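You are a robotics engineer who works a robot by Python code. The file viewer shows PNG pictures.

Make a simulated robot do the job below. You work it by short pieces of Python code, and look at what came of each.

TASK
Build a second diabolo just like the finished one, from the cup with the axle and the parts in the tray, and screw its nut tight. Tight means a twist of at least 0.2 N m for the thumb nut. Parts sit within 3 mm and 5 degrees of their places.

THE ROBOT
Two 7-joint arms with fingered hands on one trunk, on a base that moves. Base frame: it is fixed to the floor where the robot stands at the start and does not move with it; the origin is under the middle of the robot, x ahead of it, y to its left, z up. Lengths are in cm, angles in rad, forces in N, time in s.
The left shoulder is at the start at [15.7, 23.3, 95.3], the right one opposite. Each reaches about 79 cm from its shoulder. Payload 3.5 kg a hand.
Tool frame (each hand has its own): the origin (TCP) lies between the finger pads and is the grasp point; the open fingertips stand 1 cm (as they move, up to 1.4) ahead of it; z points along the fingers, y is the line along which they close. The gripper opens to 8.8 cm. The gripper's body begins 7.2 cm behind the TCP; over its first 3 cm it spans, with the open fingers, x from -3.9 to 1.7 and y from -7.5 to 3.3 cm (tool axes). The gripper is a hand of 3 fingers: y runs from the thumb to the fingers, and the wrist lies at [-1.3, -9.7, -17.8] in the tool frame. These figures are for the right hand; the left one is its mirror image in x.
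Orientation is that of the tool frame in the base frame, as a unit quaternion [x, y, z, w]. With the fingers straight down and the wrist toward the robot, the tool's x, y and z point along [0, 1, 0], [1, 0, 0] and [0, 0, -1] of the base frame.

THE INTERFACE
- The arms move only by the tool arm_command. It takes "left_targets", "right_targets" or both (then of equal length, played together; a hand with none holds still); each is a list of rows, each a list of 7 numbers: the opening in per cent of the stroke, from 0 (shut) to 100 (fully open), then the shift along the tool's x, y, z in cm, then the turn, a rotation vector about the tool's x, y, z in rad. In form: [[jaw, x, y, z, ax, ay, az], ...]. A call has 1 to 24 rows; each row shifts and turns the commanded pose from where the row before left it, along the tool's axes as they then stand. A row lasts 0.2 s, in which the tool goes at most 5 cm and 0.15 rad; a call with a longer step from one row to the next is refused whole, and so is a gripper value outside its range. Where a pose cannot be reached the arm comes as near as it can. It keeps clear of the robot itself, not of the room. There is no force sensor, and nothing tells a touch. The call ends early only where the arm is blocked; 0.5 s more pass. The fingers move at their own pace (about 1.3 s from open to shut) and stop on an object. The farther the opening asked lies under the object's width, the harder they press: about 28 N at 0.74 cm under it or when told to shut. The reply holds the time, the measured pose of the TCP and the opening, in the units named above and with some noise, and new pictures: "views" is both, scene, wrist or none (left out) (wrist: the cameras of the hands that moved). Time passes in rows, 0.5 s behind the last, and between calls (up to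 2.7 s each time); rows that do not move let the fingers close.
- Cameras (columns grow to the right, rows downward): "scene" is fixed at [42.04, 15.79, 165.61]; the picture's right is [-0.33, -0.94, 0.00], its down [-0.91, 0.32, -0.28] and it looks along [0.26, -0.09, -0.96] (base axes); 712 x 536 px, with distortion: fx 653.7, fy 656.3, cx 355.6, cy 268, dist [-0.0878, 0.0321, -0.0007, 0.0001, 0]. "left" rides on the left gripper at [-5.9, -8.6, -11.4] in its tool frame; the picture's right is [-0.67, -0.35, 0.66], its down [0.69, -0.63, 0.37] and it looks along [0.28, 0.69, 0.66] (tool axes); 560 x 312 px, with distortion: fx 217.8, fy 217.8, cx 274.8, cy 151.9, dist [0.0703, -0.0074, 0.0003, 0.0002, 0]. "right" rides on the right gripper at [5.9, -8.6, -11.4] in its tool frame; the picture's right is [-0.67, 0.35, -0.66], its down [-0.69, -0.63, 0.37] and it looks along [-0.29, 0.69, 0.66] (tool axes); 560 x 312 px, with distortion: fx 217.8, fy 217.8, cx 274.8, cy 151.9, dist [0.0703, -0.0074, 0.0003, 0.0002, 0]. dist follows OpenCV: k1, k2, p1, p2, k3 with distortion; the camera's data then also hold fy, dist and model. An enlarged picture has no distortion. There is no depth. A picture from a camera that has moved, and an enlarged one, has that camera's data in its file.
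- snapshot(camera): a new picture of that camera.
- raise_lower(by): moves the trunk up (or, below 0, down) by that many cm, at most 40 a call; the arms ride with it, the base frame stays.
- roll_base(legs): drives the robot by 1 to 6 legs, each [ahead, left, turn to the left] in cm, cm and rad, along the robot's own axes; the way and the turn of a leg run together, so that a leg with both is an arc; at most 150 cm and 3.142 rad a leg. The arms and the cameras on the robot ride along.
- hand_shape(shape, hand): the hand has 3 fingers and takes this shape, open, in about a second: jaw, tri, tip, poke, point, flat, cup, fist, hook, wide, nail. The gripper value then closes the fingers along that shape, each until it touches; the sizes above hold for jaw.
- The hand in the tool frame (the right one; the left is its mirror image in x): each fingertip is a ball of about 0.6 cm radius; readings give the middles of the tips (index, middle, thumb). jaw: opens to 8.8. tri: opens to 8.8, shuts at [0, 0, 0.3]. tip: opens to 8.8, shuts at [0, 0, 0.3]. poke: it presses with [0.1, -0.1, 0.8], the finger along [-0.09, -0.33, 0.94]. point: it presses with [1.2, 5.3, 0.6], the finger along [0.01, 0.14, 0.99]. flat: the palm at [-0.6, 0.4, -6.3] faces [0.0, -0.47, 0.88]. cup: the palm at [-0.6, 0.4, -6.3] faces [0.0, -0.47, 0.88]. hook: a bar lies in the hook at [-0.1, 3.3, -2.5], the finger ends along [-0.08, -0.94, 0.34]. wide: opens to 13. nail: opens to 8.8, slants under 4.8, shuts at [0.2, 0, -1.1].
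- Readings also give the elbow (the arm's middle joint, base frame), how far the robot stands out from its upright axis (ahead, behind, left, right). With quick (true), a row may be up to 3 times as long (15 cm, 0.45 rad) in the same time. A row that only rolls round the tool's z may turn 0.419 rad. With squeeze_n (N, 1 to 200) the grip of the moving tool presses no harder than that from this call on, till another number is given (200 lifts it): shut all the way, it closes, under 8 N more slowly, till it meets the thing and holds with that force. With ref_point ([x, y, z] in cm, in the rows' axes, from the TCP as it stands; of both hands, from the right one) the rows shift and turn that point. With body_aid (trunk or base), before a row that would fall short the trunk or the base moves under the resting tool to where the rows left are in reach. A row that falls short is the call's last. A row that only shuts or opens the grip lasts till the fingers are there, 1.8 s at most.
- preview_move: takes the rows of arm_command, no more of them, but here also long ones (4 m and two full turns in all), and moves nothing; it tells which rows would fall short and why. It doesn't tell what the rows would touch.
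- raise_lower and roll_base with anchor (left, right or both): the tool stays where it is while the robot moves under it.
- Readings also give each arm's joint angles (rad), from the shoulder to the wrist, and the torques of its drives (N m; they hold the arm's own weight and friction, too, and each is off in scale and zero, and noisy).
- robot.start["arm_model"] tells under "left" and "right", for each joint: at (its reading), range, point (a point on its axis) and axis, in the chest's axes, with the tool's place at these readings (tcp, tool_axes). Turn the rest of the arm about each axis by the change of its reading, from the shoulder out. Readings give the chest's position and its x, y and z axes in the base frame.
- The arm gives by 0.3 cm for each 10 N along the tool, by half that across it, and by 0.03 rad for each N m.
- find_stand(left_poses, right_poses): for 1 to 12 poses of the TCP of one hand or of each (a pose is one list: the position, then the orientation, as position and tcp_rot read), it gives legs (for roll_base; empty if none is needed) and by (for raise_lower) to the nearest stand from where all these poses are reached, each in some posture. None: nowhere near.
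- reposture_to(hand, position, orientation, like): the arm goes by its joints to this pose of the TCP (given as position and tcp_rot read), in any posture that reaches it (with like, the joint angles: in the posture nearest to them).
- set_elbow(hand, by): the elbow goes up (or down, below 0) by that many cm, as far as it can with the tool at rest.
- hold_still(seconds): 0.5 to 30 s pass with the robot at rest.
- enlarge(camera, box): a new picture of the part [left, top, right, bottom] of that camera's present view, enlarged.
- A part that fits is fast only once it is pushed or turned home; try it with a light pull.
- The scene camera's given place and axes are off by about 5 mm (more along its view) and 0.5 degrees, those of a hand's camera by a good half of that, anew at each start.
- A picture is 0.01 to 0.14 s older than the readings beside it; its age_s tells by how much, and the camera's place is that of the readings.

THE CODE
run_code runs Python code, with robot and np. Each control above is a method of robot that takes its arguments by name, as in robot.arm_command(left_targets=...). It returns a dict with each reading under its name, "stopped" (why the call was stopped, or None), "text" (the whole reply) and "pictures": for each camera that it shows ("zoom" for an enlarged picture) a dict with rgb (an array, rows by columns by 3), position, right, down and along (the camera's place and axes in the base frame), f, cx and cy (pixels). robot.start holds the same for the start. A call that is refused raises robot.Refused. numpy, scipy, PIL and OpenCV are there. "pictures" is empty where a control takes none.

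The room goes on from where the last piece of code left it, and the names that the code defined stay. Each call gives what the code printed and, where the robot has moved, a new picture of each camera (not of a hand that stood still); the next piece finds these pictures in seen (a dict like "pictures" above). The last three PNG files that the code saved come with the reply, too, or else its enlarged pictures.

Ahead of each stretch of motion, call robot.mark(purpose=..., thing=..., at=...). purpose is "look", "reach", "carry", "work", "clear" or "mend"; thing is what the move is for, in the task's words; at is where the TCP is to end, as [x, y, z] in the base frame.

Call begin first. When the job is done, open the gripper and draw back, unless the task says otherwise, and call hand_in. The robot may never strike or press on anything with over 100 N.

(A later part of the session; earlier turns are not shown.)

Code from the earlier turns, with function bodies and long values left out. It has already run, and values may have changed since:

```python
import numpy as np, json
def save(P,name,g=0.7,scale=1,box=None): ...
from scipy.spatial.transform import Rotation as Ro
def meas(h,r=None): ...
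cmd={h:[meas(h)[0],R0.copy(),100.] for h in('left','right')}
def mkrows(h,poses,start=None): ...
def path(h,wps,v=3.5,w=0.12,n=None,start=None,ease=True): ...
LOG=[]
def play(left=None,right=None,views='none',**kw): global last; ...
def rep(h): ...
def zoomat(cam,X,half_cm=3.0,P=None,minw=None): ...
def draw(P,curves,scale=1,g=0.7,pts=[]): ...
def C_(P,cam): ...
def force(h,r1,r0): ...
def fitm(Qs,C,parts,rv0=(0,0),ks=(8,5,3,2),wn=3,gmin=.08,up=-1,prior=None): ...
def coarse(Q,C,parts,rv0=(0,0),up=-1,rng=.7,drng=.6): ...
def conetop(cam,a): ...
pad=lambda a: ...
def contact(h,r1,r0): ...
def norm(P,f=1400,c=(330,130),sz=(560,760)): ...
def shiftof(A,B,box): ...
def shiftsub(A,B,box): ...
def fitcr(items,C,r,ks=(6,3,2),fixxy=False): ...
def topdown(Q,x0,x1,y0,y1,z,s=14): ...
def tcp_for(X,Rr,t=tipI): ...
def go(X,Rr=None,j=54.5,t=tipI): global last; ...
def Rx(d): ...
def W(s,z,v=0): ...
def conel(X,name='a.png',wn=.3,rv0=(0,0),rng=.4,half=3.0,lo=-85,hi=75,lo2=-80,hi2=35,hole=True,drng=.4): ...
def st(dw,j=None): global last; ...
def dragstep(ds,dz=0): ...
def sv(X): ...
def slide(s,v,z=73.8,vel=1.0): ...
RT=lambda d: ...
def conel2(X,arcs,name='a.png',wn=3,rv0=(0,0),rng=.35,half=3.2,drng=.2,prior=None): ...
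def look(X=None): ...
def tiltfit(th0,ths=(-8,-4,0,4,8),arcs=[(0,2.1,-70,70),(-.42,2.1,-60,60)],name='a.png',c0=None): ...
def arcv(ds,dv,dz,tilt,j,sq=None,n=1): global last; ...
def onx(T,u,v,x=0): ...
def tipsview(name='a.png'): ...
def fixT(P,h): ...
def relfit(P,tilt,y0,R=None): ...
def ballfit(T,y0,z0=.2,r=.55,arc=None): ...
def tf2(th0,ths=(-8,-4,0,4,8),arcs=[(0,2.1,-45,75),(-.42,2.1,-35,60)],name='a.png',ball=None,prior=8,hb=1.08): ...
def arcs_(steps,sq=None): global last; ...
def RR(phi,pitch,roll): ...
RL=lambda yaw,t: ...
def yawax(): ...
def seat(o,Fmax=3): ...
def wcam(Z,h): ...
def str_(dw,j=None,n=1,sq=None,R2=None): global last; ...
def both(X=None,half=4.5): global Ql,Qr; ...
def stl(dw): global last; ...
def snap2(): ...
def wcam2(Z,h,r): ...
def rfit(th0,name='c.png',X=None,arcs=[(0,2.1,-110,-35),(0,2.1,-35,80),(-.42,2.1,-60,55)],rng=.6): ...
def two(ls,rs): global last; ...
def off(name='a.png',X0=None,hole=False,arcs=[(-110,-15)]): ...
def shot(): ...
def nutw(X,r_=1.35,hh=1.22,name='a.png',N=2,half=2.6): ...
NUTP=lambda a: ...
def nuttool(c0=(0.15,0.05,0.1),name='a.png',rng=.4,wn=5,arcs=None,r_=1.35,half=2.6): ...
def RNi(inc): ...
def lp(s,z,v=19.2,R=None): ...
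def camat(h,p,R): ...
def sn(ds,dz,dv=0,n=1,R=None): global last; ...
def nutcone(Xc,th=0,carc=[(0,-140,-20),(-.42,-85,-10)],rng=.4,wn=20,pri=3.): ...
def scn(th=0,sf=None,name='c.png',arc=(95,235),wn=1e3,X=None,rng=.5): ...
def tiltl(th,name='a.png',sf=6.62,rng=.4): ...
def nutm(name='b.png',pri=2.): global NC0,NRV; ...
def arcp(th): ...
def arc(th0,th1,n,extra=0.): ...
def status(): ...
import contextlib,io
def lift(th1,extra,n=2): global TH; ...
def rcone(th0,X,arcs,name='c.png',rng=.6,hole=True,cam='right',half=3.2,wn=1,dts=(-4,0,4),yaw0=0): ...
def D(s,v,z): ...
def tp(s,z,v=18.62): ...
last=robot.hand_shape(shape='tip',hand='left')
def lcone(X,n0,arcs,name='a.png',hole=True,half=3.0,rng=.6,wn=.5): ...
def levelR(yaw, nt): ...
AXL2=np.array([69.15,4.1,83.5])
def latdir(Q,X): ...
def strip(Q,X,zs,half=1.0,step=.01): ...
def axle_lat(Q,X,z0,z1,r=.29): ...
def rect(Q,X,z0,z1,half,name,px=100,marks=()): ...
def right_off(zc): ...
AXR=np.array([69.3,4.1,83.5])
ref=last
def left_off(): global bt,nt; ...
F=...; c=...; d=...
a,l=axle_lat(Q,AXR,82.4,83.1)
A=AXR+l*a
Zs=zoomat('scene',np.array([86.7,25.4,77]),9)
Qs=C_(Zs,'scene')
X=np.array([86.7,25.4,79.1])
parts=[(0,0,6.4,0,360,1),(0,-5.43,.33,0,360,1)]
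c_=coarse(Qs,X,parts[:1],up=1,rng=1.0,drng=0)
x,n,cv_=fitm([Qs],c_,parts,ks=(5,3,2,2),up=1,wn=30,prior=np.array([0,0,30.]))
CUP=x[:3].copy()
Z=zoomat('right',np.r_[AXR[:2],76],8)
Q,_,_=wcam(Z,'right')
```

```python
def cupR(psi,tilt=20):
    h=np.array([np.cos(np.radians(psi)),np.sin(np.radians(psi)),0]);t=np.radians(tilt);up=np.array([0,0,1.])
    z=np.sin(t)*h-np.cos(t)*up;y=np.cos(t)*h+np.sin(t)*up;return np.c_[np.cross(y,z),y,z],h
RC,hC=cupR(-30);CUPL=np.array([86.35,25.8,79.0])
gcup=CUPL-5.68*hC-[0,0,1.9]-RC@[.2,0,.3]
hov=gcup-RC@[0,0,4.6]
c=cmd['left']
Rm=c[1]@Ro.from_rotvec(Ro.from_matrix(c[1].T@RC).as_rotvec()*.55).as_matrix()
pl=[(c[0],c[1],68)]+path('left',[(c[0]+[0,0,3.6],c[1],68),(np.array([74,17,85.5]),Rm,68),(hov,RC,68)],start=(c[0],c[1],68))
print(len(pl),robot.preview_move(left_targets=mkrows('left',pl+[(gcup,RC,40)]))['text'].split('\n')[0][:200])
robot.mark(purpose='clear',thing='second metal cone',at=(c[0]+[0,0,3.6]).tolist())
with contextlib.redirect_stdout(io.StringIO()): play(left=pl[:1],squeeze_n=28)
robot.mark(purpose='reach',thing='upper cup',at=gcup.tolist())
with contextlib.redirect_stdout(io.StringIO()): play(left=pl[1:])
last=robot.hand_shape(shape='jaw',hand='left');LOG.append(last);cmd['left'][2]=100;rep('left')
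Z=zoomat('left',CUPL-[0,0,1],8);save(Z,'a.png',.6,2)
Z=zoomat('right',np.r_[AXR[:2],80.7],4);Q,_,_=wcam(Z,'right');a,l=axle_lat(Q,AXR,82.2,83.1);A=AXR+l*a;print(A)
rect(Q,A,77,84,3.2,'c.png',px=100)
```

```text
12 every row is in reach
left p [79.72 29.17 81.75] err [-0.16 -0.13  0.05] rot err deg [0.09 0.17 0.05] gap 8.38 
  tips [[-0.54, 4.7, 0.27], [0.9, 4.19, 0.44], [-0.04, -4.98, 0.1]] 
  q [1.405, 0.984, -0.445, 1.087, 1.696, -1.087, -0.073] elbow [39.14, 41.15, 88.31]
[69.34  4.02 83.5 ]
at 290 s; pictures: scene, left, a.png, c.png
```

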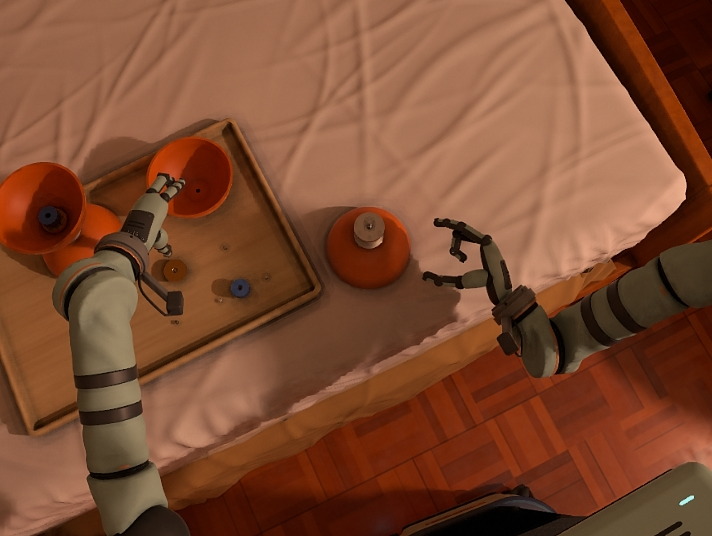

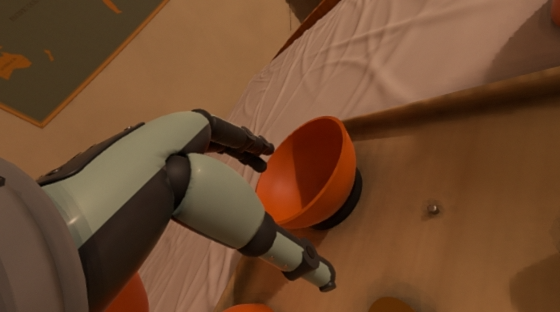

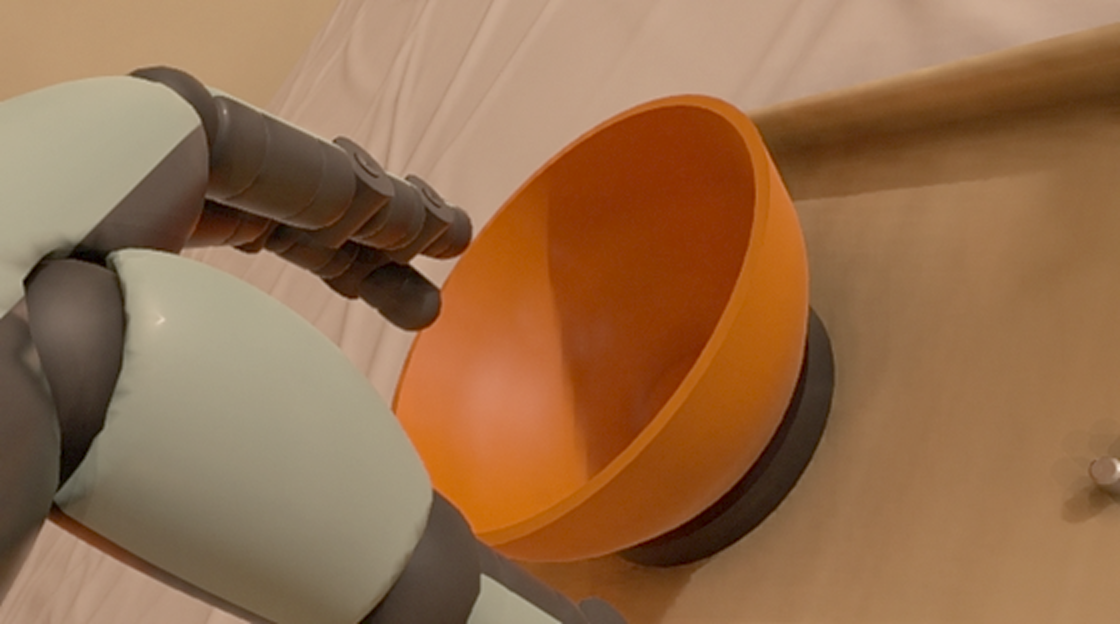

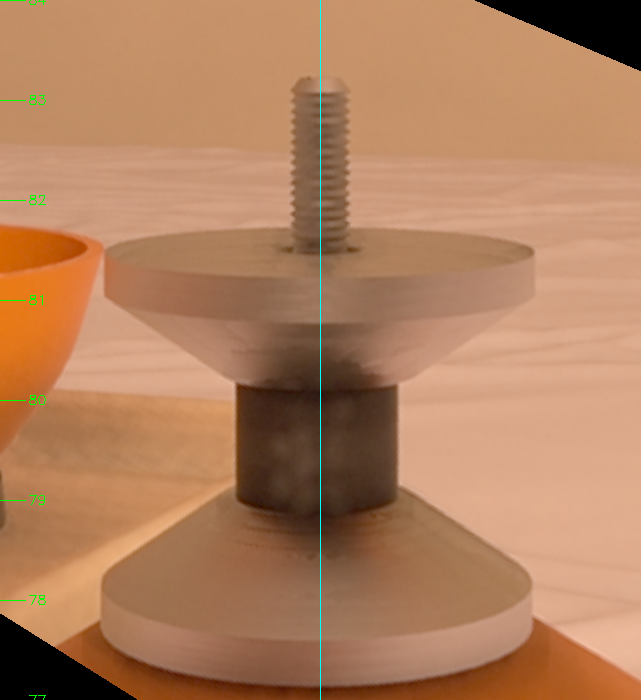

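```python
def lcup(Ct,nt,name='a.png',arcs=None,half=8.2,rng=.8,wn=.5,verbose=True):
    """Ct rim centre in tool frame, nt cup axis (pointing to the cup's bottom) in tool frame"""
    p,R=meas('left');Z=zoomat('left',p+R@(Ct+nt*.5),half);Q,p,R=wcam(Z,'left');T=fixT(Z,'left')
    ax=np.cross([0,0,1],nt);rv=ax/max(np.linalg.norm(ax),1e-9)*np.arccos(nt[2])
    arcs=arcs or [(6.4,100,260),(6.05,100,260),(6.4,40,80)]
    parts=[(0,0,r_,a0,a1,1) for r_,a0,a1 in arcs];s=io.StringIO()
    with contextlib.redirect_stdout(s):
        c=coarse(T,Ct,parts,up=1,rng=rng,drng=.4,rv0=rv[:2]);x,n,cv_=fitm([T],c,parts,ks=(3,2,2,2),up=1,wn=wn,rv0=rv[:2])
    save(draw(T,cv_[0],2,.6),name,1)
    if verbose: print('cup tool',x[:3],'axis',n,'| world rim',p+R@x[:3],'axis',R@n,'bottom',p+R@(x[:3]+5.8*n),s.getvalue().split('res')[1].strip())
    return x[:3],n,p,R,Q
p,R=meas('left')
Ct,nct,p,R,Q=lcup(R.T@(CUPL-p),R.T@[0,0,-1.],arcs=[(6.4,70,280),(6.05,70,280)])
```

```text
cup tool [0.29 5.81 4.99] axis [ 0.01 -0.34  0.94] | world rim [86.12 25.81 79.05] axis [ 0.    0.01 -1.  ] bottom [86.13 25.86 73.25] 0.25 inl 436 / 504 sd [0.   0.04 0.05] [0.08 0.08]
at 290 s; pictures: a.png
```

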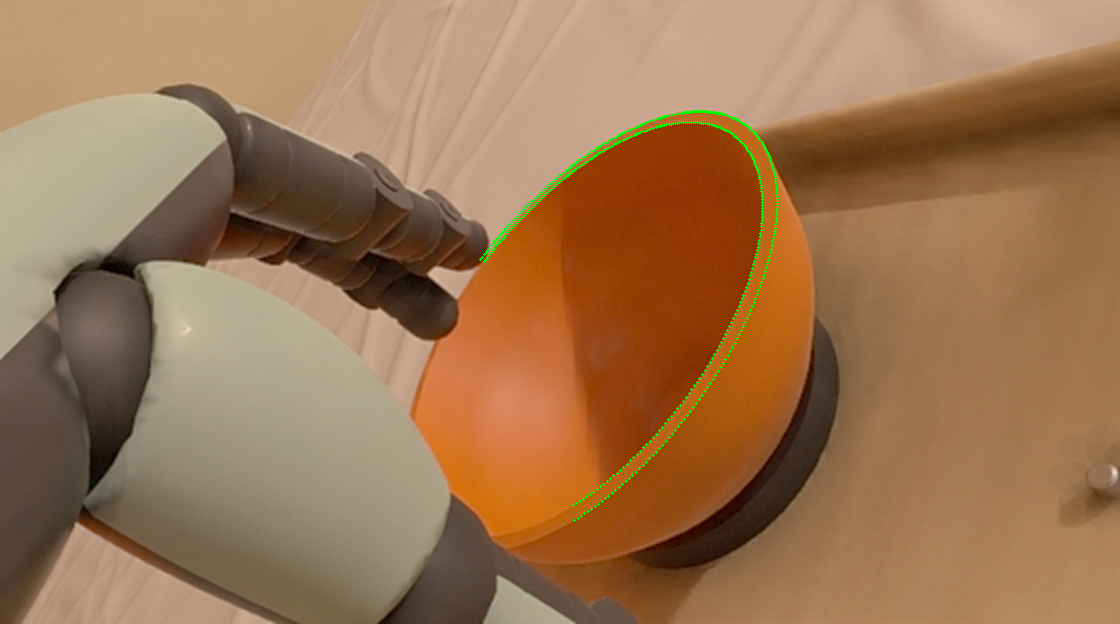

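```python
want=np.array([.2,5.99,.457]);c=cmd['left'];tg=c[0]+RC@(Ct-want)
with contextlib.redirect_stdout(io.StringIO()): play(left=path('left',[(tg,RC,22)],n=7))
rep('left');ref=last
Ct,nct,p,R,Q=lcup(want,nct,arcs=[(6.4,80,235),(6.05,80,235)])
```

```text
left p [81.16 28.57 77.52] err [ 0.04 -0.12  0.13] rot err deg [0.09 0.17 0.05] gap 1.98 
  tips [[-0.54, 1.23, 0.17], [0.92, 1.32, 0.22], [-0.15, -1.22, 0.11]] 
  q [1.388, 0.901, -0.443, 0.979, 1.669, -1.012, -0.192] elbow [40.15, 39.65, 86.64]
cup tool [0.12 6.08 0.76] axis [ 0.   -0.34  0.94] | world rim [86.39 25.74 78.85] axis [ 0.  0. -1.] bottom [86.42 25.75 73.05] 0.25 inl 298 / 375 sd [0.   0.17 0.14] [0.17 0.1 ]
at 292 s; pictures: scene, left, a.png
```

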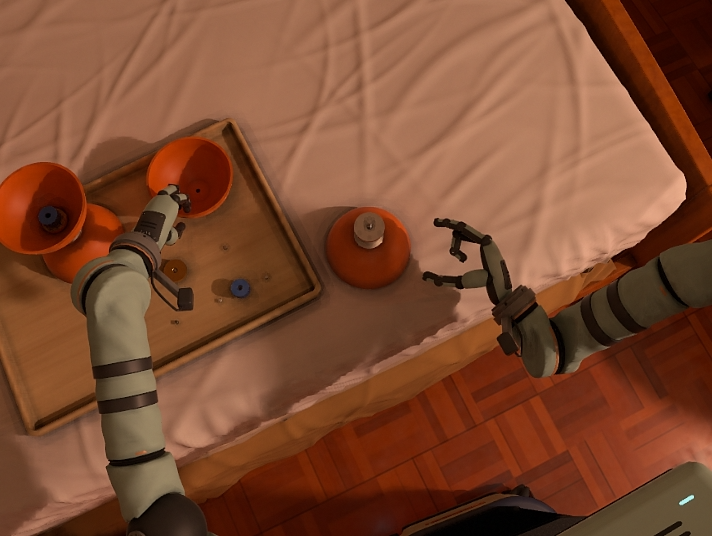

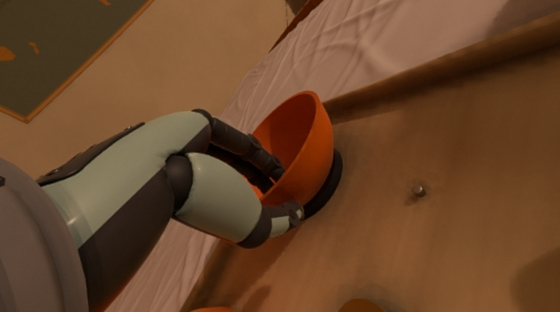

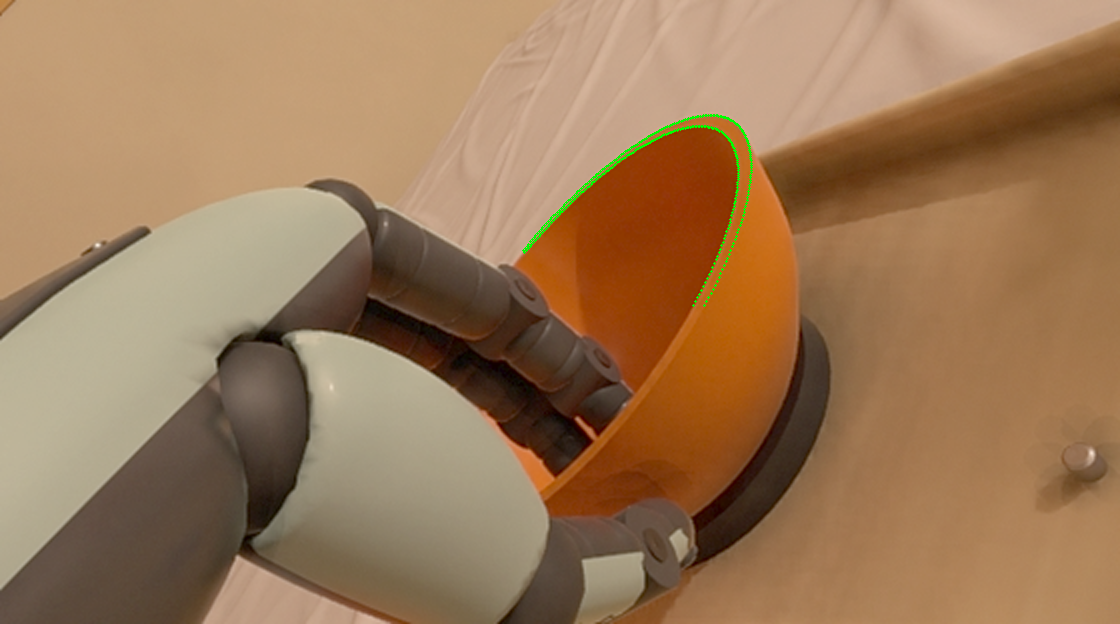

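```python
CA=[(6.4,78,268),(6.05,100,268)]
Ct,nct,p,R,Q=lcup(Ct,nct,arcs=CA)
c=cmd['left'];d=Ct-want;d[0]=0;tg=c[0]+RC@np.clip(d,-.3,.3)
with contextlib.redirect_stdout(io.StringIO()): play(left=[(tg,RC,18),(tg,RC,14),(tg,RC,0),(tg,RC,0),(tg,RC,0)],squeeze_n=28)
rep('left');print(force('left',last,ref)[0])
Ct,nct,p,R,Q=lcup(want,nct,arcs=CA)
Z=zoomat('left',p,3.5);save(Z,'b.png',.6,2)
```

```text
cup tool [0.12 6.05 0.8 ] axis [-0.01 -0.34  0.94] | world rim [86.38 25.75 78.8 ] axis [-0. -0. -1.] bottom [86.36 25.72 73.  ] 0.24 inl 370 / 433 sd [0.   0.08 0.07] [0.11 0.08]
left p [81.26 28.44 77.31] err [ 0.   -0.17  0.18] rot err deg [0.03 0.01 0.11] gap 0.67 
  tips [[-0.5, 0.59, 0.21], [0.82, 0.81, 0.2], [-0.06, -0.39, 0.06]] 
  q [1.389, 0.894, -0.443, 0.969, 1.665, -1.005, -0.201] elbow [39.52, 39.08, 86.6]
[0.08 0.18 0.64]
cup tool [0.08 6.04 0.49] axis [ 0.   -0.35  0.94] | world rim [86.46 25.6  78.83] axis [-0.    0.01 -1.  ] bottom [86.44 25.63 73.03] 0.24 inl 372 / 433 sd [0.   0.09 0.08] [0.11 0.07]
at 294 s; pictures: scene, left, a.png, b.png
```

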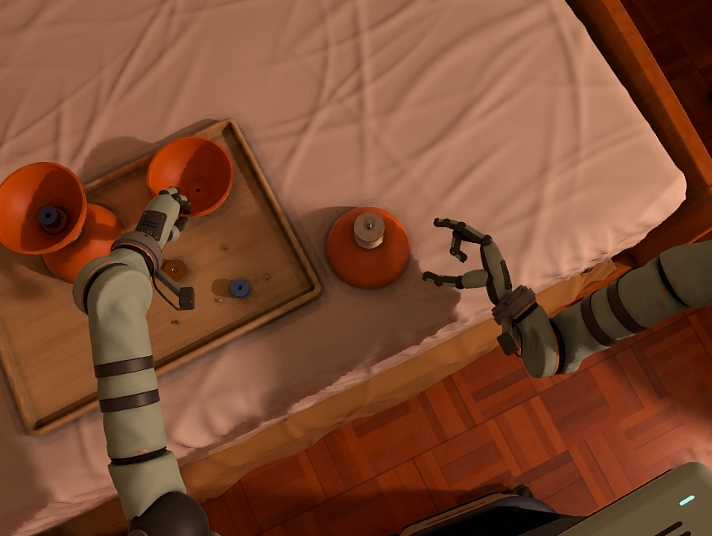

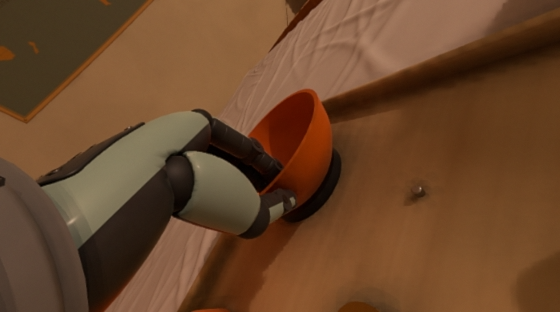

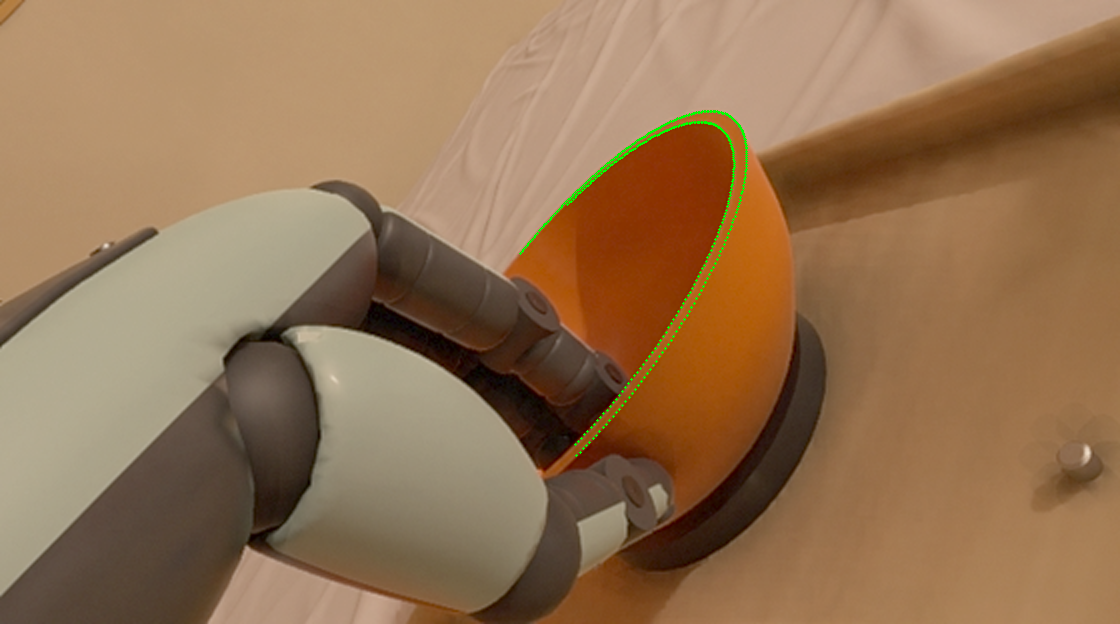

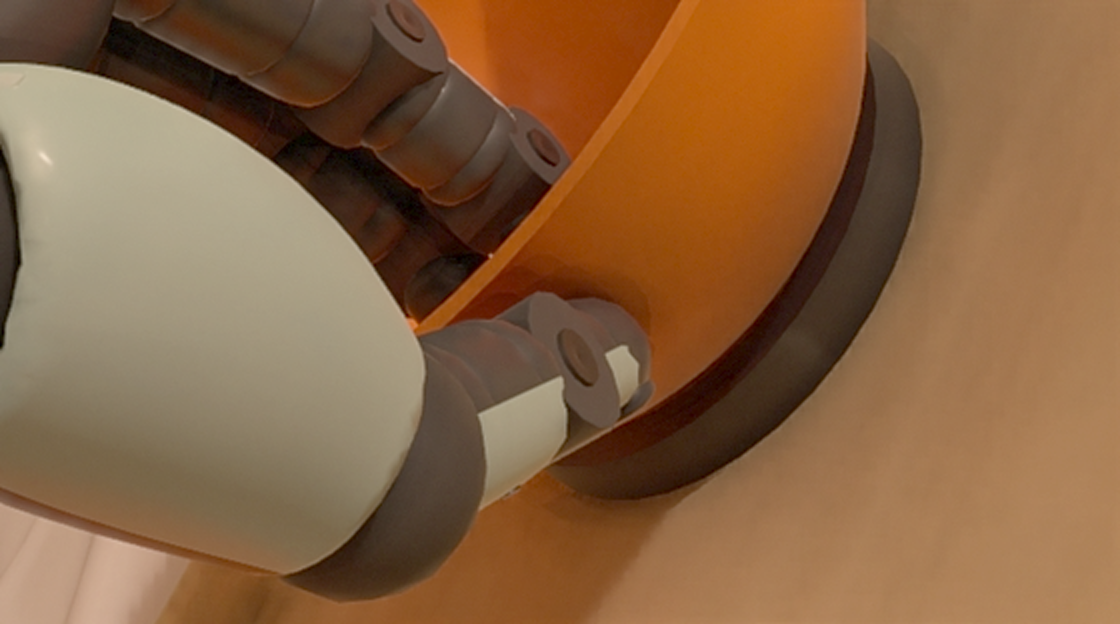

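```python
robot.mark(purpose='carry',thing='upper cup',at=[66.3,9.0,85.9])
c=cmd['left']
with contextlib.redirect_stdout(io.StringIO()): play(left=path('left',[(c[0]+[0,0,2.2],RC,0)],n=6))
rep('left');print(force('left',last,ref)[0])
best=None
Ct,nct,p,R,Q=lcup(Ct,nct,arcs=CA)
Z=zoomat('right',p+R@Ct-[0,0,3],8);save(Z,'b.png',.6,2)
```

```text
left p [81.34 28.43 79.56] err [ 0.08 -0.18  0.23] rot err deg [0.06 0.18 0.2 ] gap 0.67 
  tips [[-0.51, 0.68, 0.2], [0.84, 0.92, 0.25], [-0.1, -0.32, -0.08]] 
  q [1.424, 0.911, -0.445, 0.979, 1.674, -1.051, -0.159] elbow [40.07, 39.39, 87.46]
[-0.81  0.4  -0.56]
cup tool [ 2.49 17.5  10.09] axis [-0.16 -0.04  0.99] | world rim [99.83 20.75 75.95] axis [ 0.18 -0.29 -0.94] bottom [100.88  19.08  70.49] 0.62 inl 103 / 210 sd [0.11 0.67 0.56] [1.09 0.48]
at 295 s; pictures: scene, left, a.png, b.png
```

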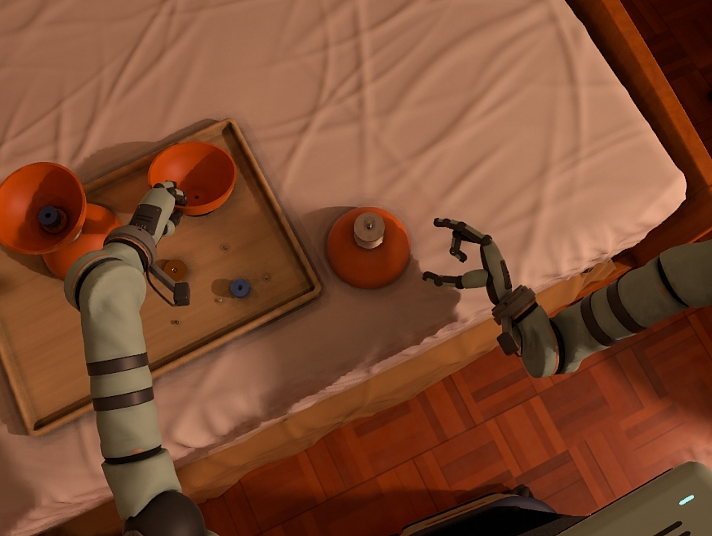

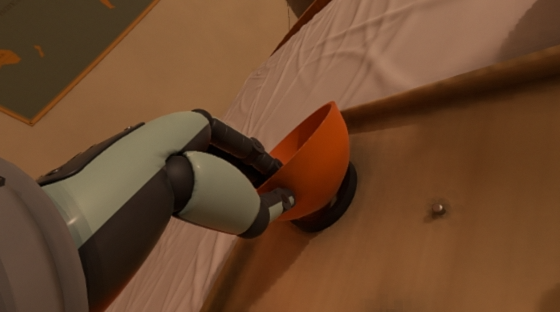

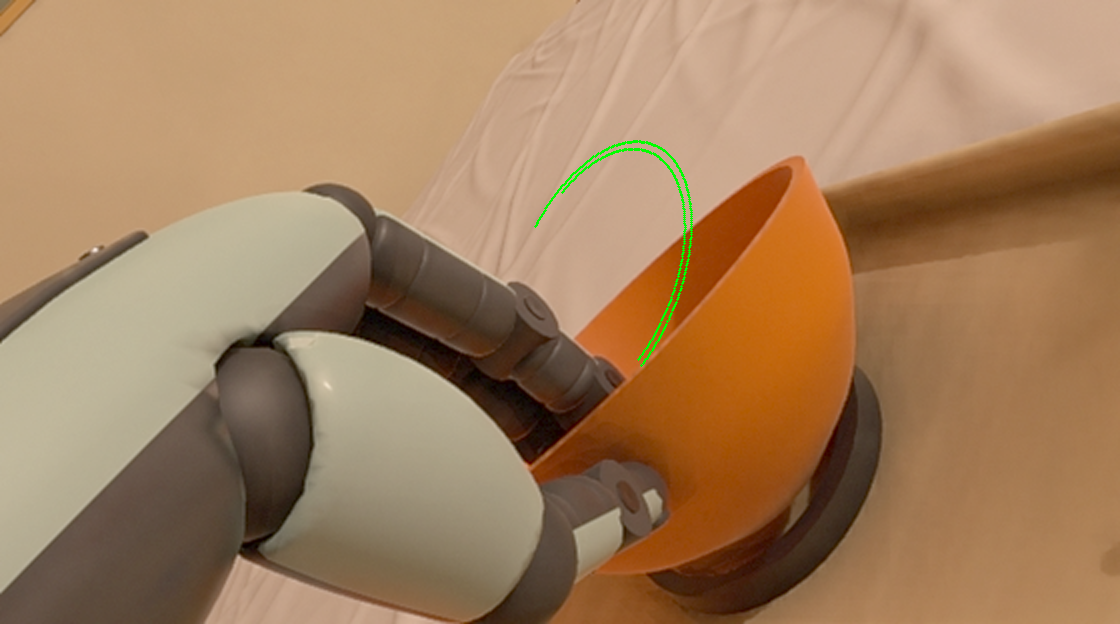

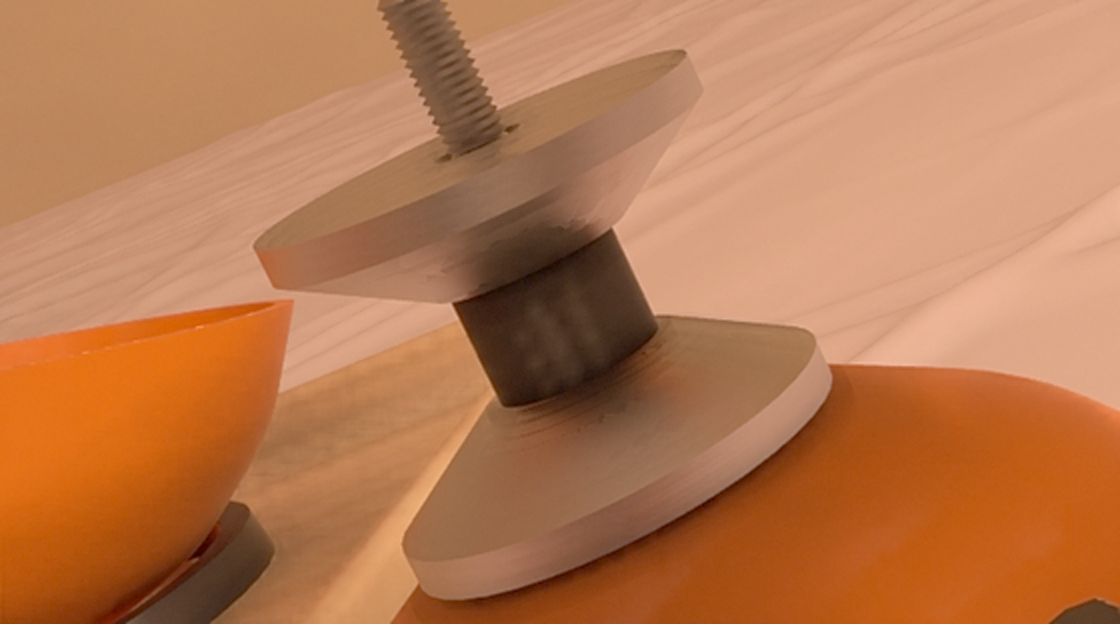

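```python
C00=np.array([.08,6.04,.49]);n00=np.array([0,-.345,.939]);PV=np.array([.1,.2,.15])
def piv(a):
    M=Ro.from_euler('x',a,degrees=True).as_matrix();return PV+M@(C00-PV),M@n00
def lcup2(angs,name='a.png',arcs=None,rng=.5):
    p,R=meas('left');Ct,nt=piv(np.mean(angs));Z=zoomat('left',p+R@(Ct+nt*.5),8.2);Q,p,R=wcam(Z,'left');T=fixT(Z,'left');best=None
    arcs=arcs or [(6.4,150,268),(6.05,85,190)]
    parts=[(0,0,r_,a0,a1,1) for r_,a0,a1 in arcs]
    for a in angs:
        Ct,nt=piv(a);ax=np.cross([0,0,1],nt);rv=ax/np.linalg.norm(ax)*np.arccos(nt[2]);s=io.StringIO()
        with contextlib.redirect_stdout(s):
            c=coarse(T,Ct,parts,up=1,rng=rng,drng=0,rv0=rv[:2]);x,n,cv_=fitm([T],c,parts,ks=(3,2,2,2),up=1,wn=.5,rv0=rv[:2],prior=np.array([1.,1,1]))
        inl=int(s.getvalue().split('inl')[1].split('/')[0])
        if best is None or inl>best[0]: best=(inl,x,n,cv_,s.getvalue())
    inl,x,n,cv_,txt=best;save(draw(T,cv_[0],2,.6),name,1)
    print('cup tool',x[:3],'axis',n,'pivot',np.degrees(np.arctan2(-n[1],n[2])-np.arctan2(-n00[1],n00[2])).round(1),'| world rim',p+R@x[:3],'axis',R@n,'bottom',p+R@(x[:3]+5.8*n),txt.split('res')[1].strip())
    return x[:3],n,p,R,Q
Ct,nct,p,R,Q=lcup2(np.arange(8,26,2.))
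Zs=zoomat('scene',np.array([86.7,25.4,77]),9);Qs=C_(Zs,'scene');nw=-(R@nct);rv=np.cross([0,0,1],nw);rv*=np.arccos(nw[2])/np.linalg.norm(rv)
parts=[(0,0,6.4,-130,110,1),(0,-5.43,.33,0,360,1)]
c_=coarse(Qs,p+R@Ct,parts[:1],up=1,rng=1.0,drng=0,rv0=rv[:2]);x,n,cv_=fitm([Qs],c_,parts,ks=(5,3,2,2),up=1,wn=.5,prior=np.array([0,0,10.]),rv0=rv[:2]);print(n)
save(draw(Qs,cv_[0],1.3,.6),'c.png',1)
Z=zoomat('right',np.array([86.5,25.8,76]),8);Q,_,_=wcam(Z,'right');rect(Q,CUP,71.5,83,8,'b.png',px=60)
```

```text
cup tool [-0.43  5.43  1.87] axis [ 0.04 -0.61  0.79] pivot 17.6 | world rim [86.11 25.25 79.6 ] axis [-0.25  0.18 -0.95] bottom [84.67 26.32 74.08] 0.22 inl 212 / 268 sd [0.01 0.23 0.24] [0.11 0.09]
centre [86.55 25.22 79.43] tilt deg about x,y [10.54 14.04] res 0.01 inl 368 / 372 sd [0.01 0.   0.02] [0.04 0.08]
[ 0.24 -0.18  0.95]
at 295 s; pictures: a.png, c.png, b.png
```

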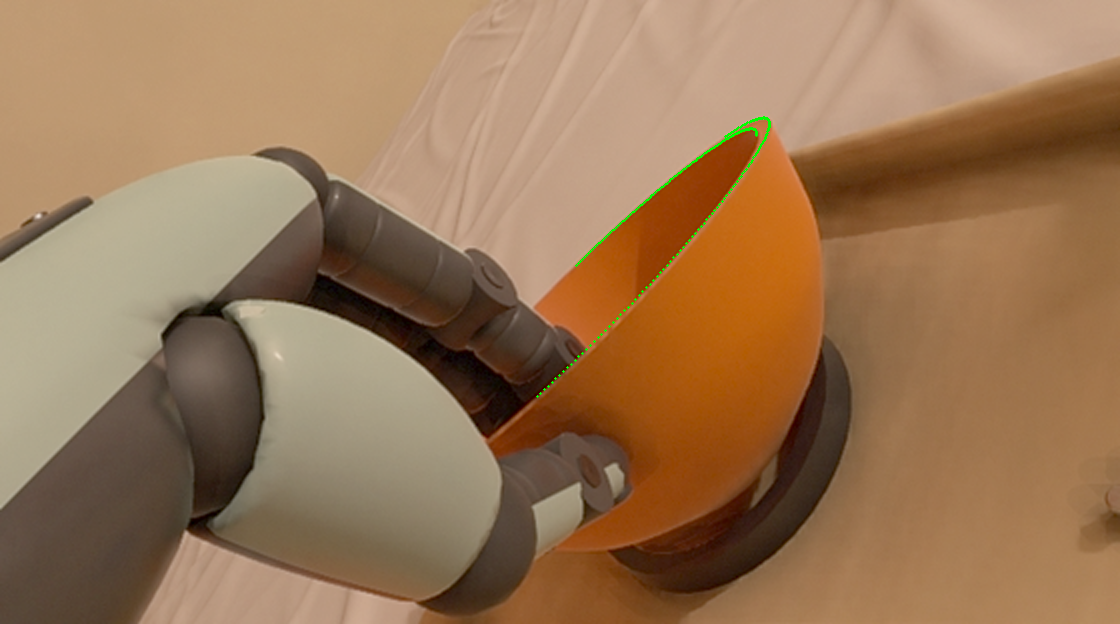

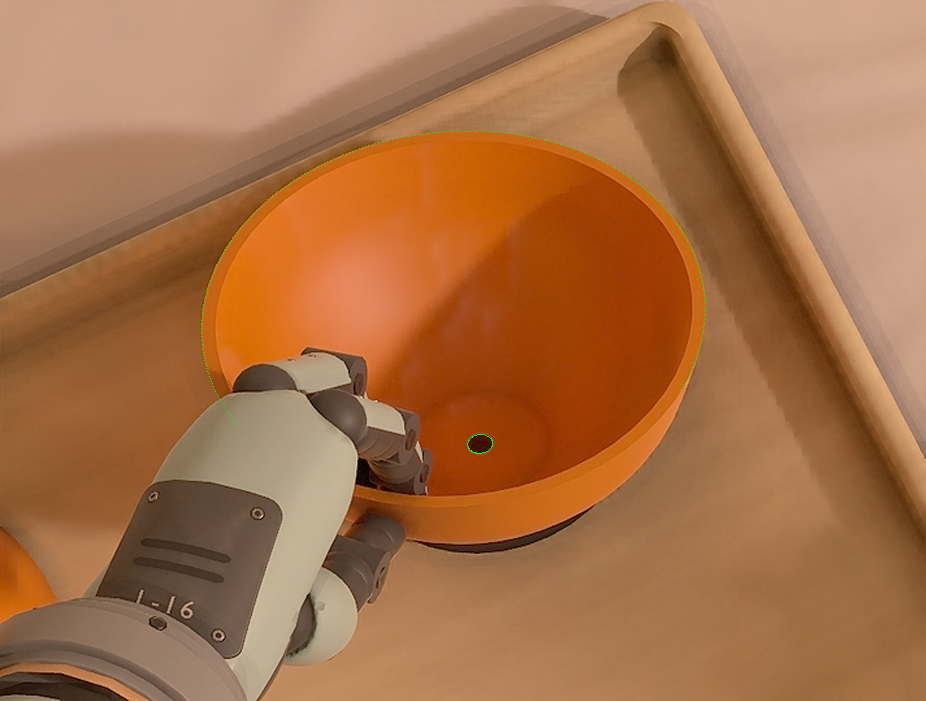

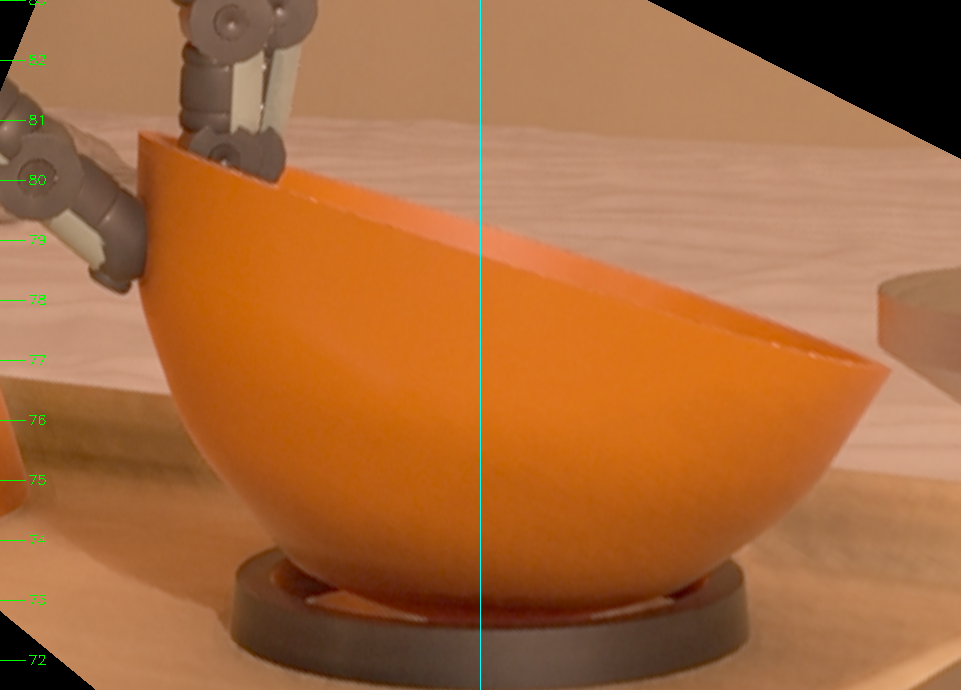

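```python
c=cmd['left'];RC2,_=cupR(-32,38)
pl=path('left',[(c[0]+[0,0,2.0],RC2,0)],n=7)
print(robot.preview_move(left_targets=mkrows('left',pl))['text'].split('\n')[0][:200])
with contextlib.redirect_stdout(io.StringIO()): play(left=pl)
rep('left')
Ct,nct,p,R,Q=lcup2(np.arange(14,32,2.))
Z=zoomat('right',np.array([86.5,25.8,79]),8);Q,_,_=wcam(Z,'right');rect(Q,CUP,72,86,9,'b.png',px=55)
```

```text
every row is in reach
left p [81.23 28.6  81.38] err [-0.03 -0.01  0.05] rot err deg [0.02 0.14 0.04] gap 0.63 
  tips [[-0.51, 0.68, 0.2], [0.84, 0.92, 0.25], [-0.1, -0.32, -0.08]] 
  q [1.236, 0.888, -0.237, 1.103, 1.778, -0.812, -0.461] elbow [37.91, 40.94, 83.46]
cup tool [0.47 5.04 3.79] axis [-0.14 -0.72  0.68] pivot 26.2 | world rim [86.85 25.69 81.49] axis [-0.2  -0.04 -0.98] bottom [85.71 25.46 75.81] 0.24 inl 221 / 252 sd [0.06 0.54 0.56] [0.04 0.11]
at 297 s; pictures: scene, left, a.png, b.png
```

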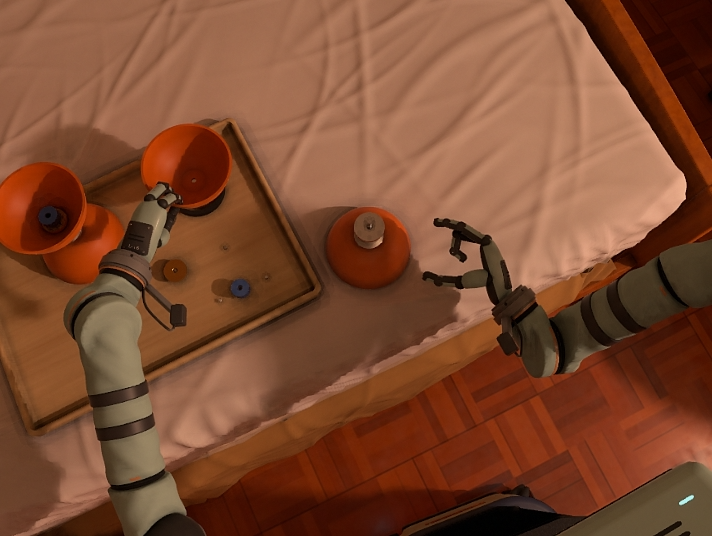

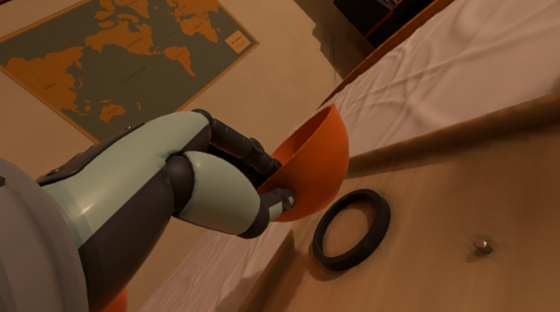

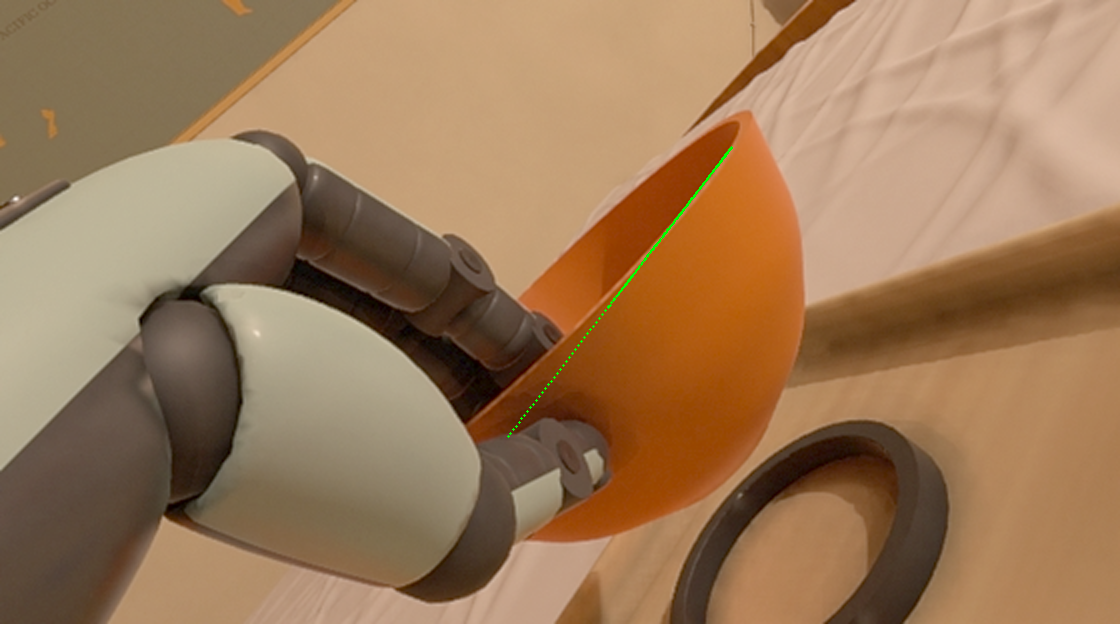

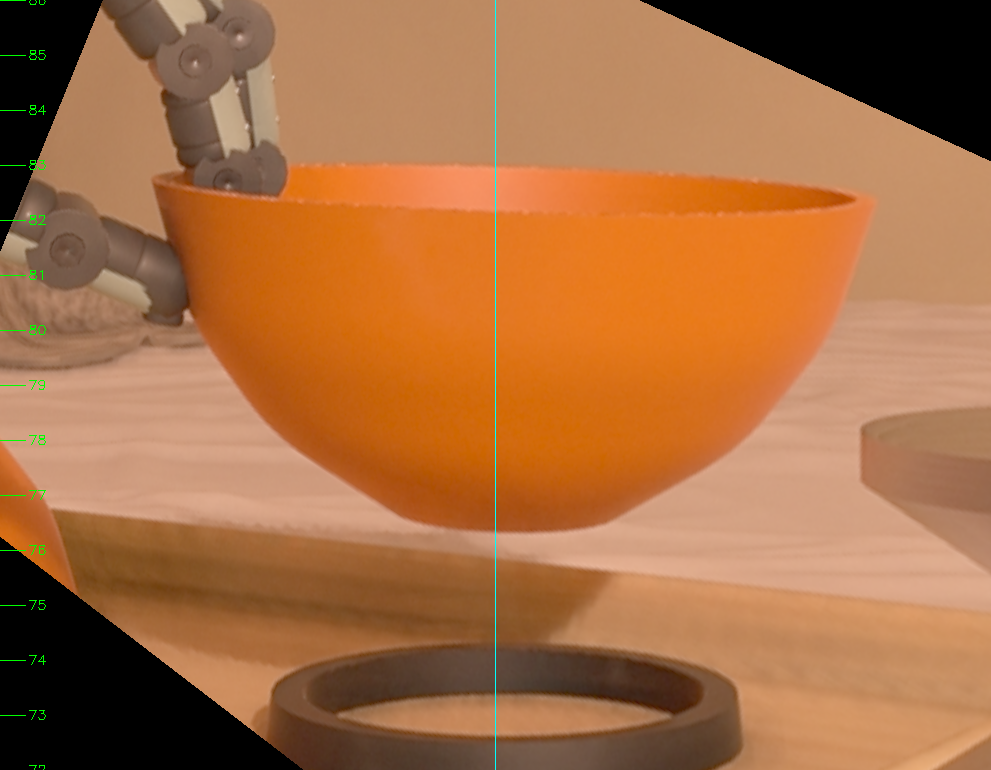

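```python
def scup(X,nw,arc=(-130,110),name='c.png',pz=10.):
    Zs=zoomat('scene',X-[0,0,2],9);Qs=C_(Zs,'scene');rv=np.cross([0,0,1],nw)
    parts=[(0,0,6.4,arc[0],arc[1],1),(0,-5.43,.33,0,360,1)];s=io.StringIO()
    with contextlib.redirect_stdout(s):
        c_=coarse(Qs,X,parts[:1],up=1,rng=1.0,drng=0,rv0=rv[:2]);x,n,cv_=fitm([Qs],c_,parts,ks=(6,4,3,2,2),up=1,wn=.5,prior=np.array([0,0,pz]),rv0=rv[:2])
    save(draw(Qs,cv_[0],1.3,.6),name,1);print('scene rim',x[:3],'axis',n,'bottom',x[:3]-5.8*n,s.getvalue().split('res')[1].strip());return x[:3],n
p,R=meas('left');C1=np.array([-.43,5.43,1.87]);n1=np.array([.04,-.62,.78])
Xs,ns=scup(p+R@C1+[.3,0,0],np.array([.03,-.02,1]))
print('in tool',R.T@(Xs-p-[.25,0,0]),R.T@-ns)
CA=[(6.4,120,268),(6.05,80,200)]
Ct,nct,p,R,Q=lcup(R.T@(Xs-p-[.25,0,0]),R.T@-ns,arcs=CA,rng=.5,wn=5)
```

```text
scene rim [86.28 25.29 83.14] axis [-0.01 -0.04  1.  ] bottom [86.31 25.53 77.34] 0.03 inl 354 / 376 sd [0.01 0.   0.02] [0.05 0.07]
in tool [-0.27  5.68  2.19] [ 0.04 -0.63  0.78]
cup tool [-0.31  5.2   1.82] axis [ 0.04 -0.63  0.77] | world rim [85.52 25.61 83.14] axis [ 0.    0.05 -1.  ] bottom [85.53 25.89 77.35] 0.26 inl 260 / 316 sd [0.01 0.28 0.29] [0.12 0.08]
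at 297 s; pictures: c.png, a.png
```

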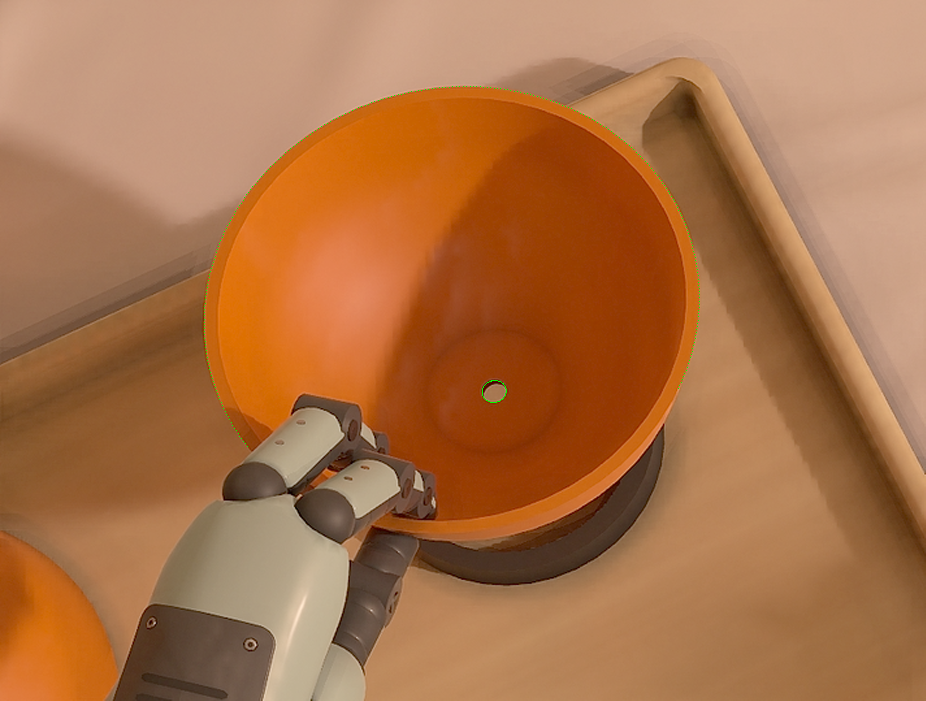

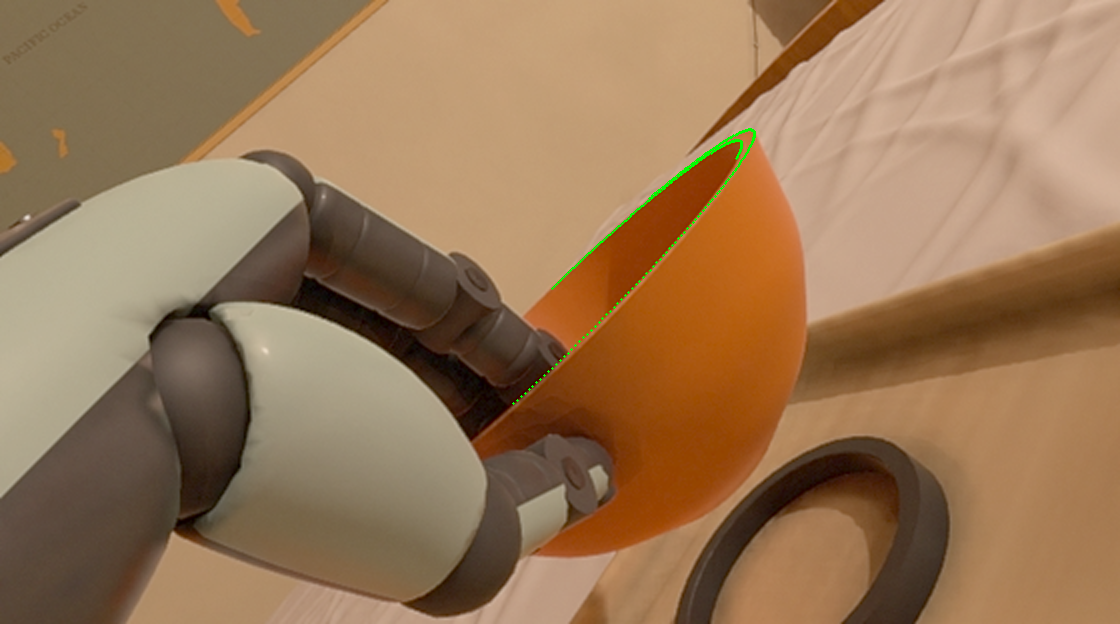

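```python
Ct=np.array([-.3,5.5,2.05]);nct=np.array([.04,-.63,.775]);nct/=np.linalg.norm(nct);Bt=Ct+5.8*nct
def cupPose(psi):
    R,_=cupR(psi,38);nw=R@nct;w=np.cross(nw,[0,0,-1.]);return Ro.from_rotvec(w).as_matrix()@R
RU=cupPose(-60);hv=np.array([69.25,4.1,84.9])-RU@Bt
c=cmd['left'];Rm=cupPose(-45)
pl=path('left',[(np.array([80,18,83.5])-Rm@Bt,Rm,0),(np.array([72,7.5,85.4])-RU@Bt,RU,0),(hv,RU,0)],v=2.5,w=.08)
print(len(pl),robot.preview_move(left_targets=mkrows('left',pl+[(hv-[0,0,3.3],RU,0)]))['text'].split('\n')[0][:200])
with contextlib.redirect_stdout(io.StringIO()): play(left=pl)
rep('left');ref=last
p,R=meas('left');Xs,ns=scup(p+R@Ct+[.2,0,0],np.array([0,0,1.]),arc=(-170,70))
Z=zoomat('right',np.r_[AXR[:2],86],7.5);Q,_,_=wcam(Z,'right');a,l=axle_lat(Q,AXR,82.2,83.1);A=AXR+l*a;print(A)
rect(Q,A,79,92,7.5,'b.png',px=65)
Z=zoomat('left',np.r_[AXL2[:2],86],7.5);Ql,_,_=wcam(Z,'left');rect(Ql,AXL2,79,92,7.5,'a.png',px=65)
```

```text
13 every row is in reach
left p [66.46  8.86 88.83] err [-0.21 -0.17  0.02] rot err deg [-0.24  0.04 -0.17] gap 0.64 
  tips [[-0.39, 0.53, 0.21], [0.82, 0.79, 0.27], [-0.1, -0.32, -0.08]] 
  q [1.246, 0.927, -0.358, 1.71, 1.868, -0.937, -0.087] elbow [37.94, 41.34, 83.93]
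scene rim [69.54  3.71 90.91] axis [-0.  0.  1.] bottom [69.56  3.68 85.11] 0.0 inl 380 / 380 sd [0.01 0.   0.02] [0.05 0.05]
[69.34  4.03 83.5 ]
at 301 s; pictures: scene, left, c.png, b.png, a.png
```

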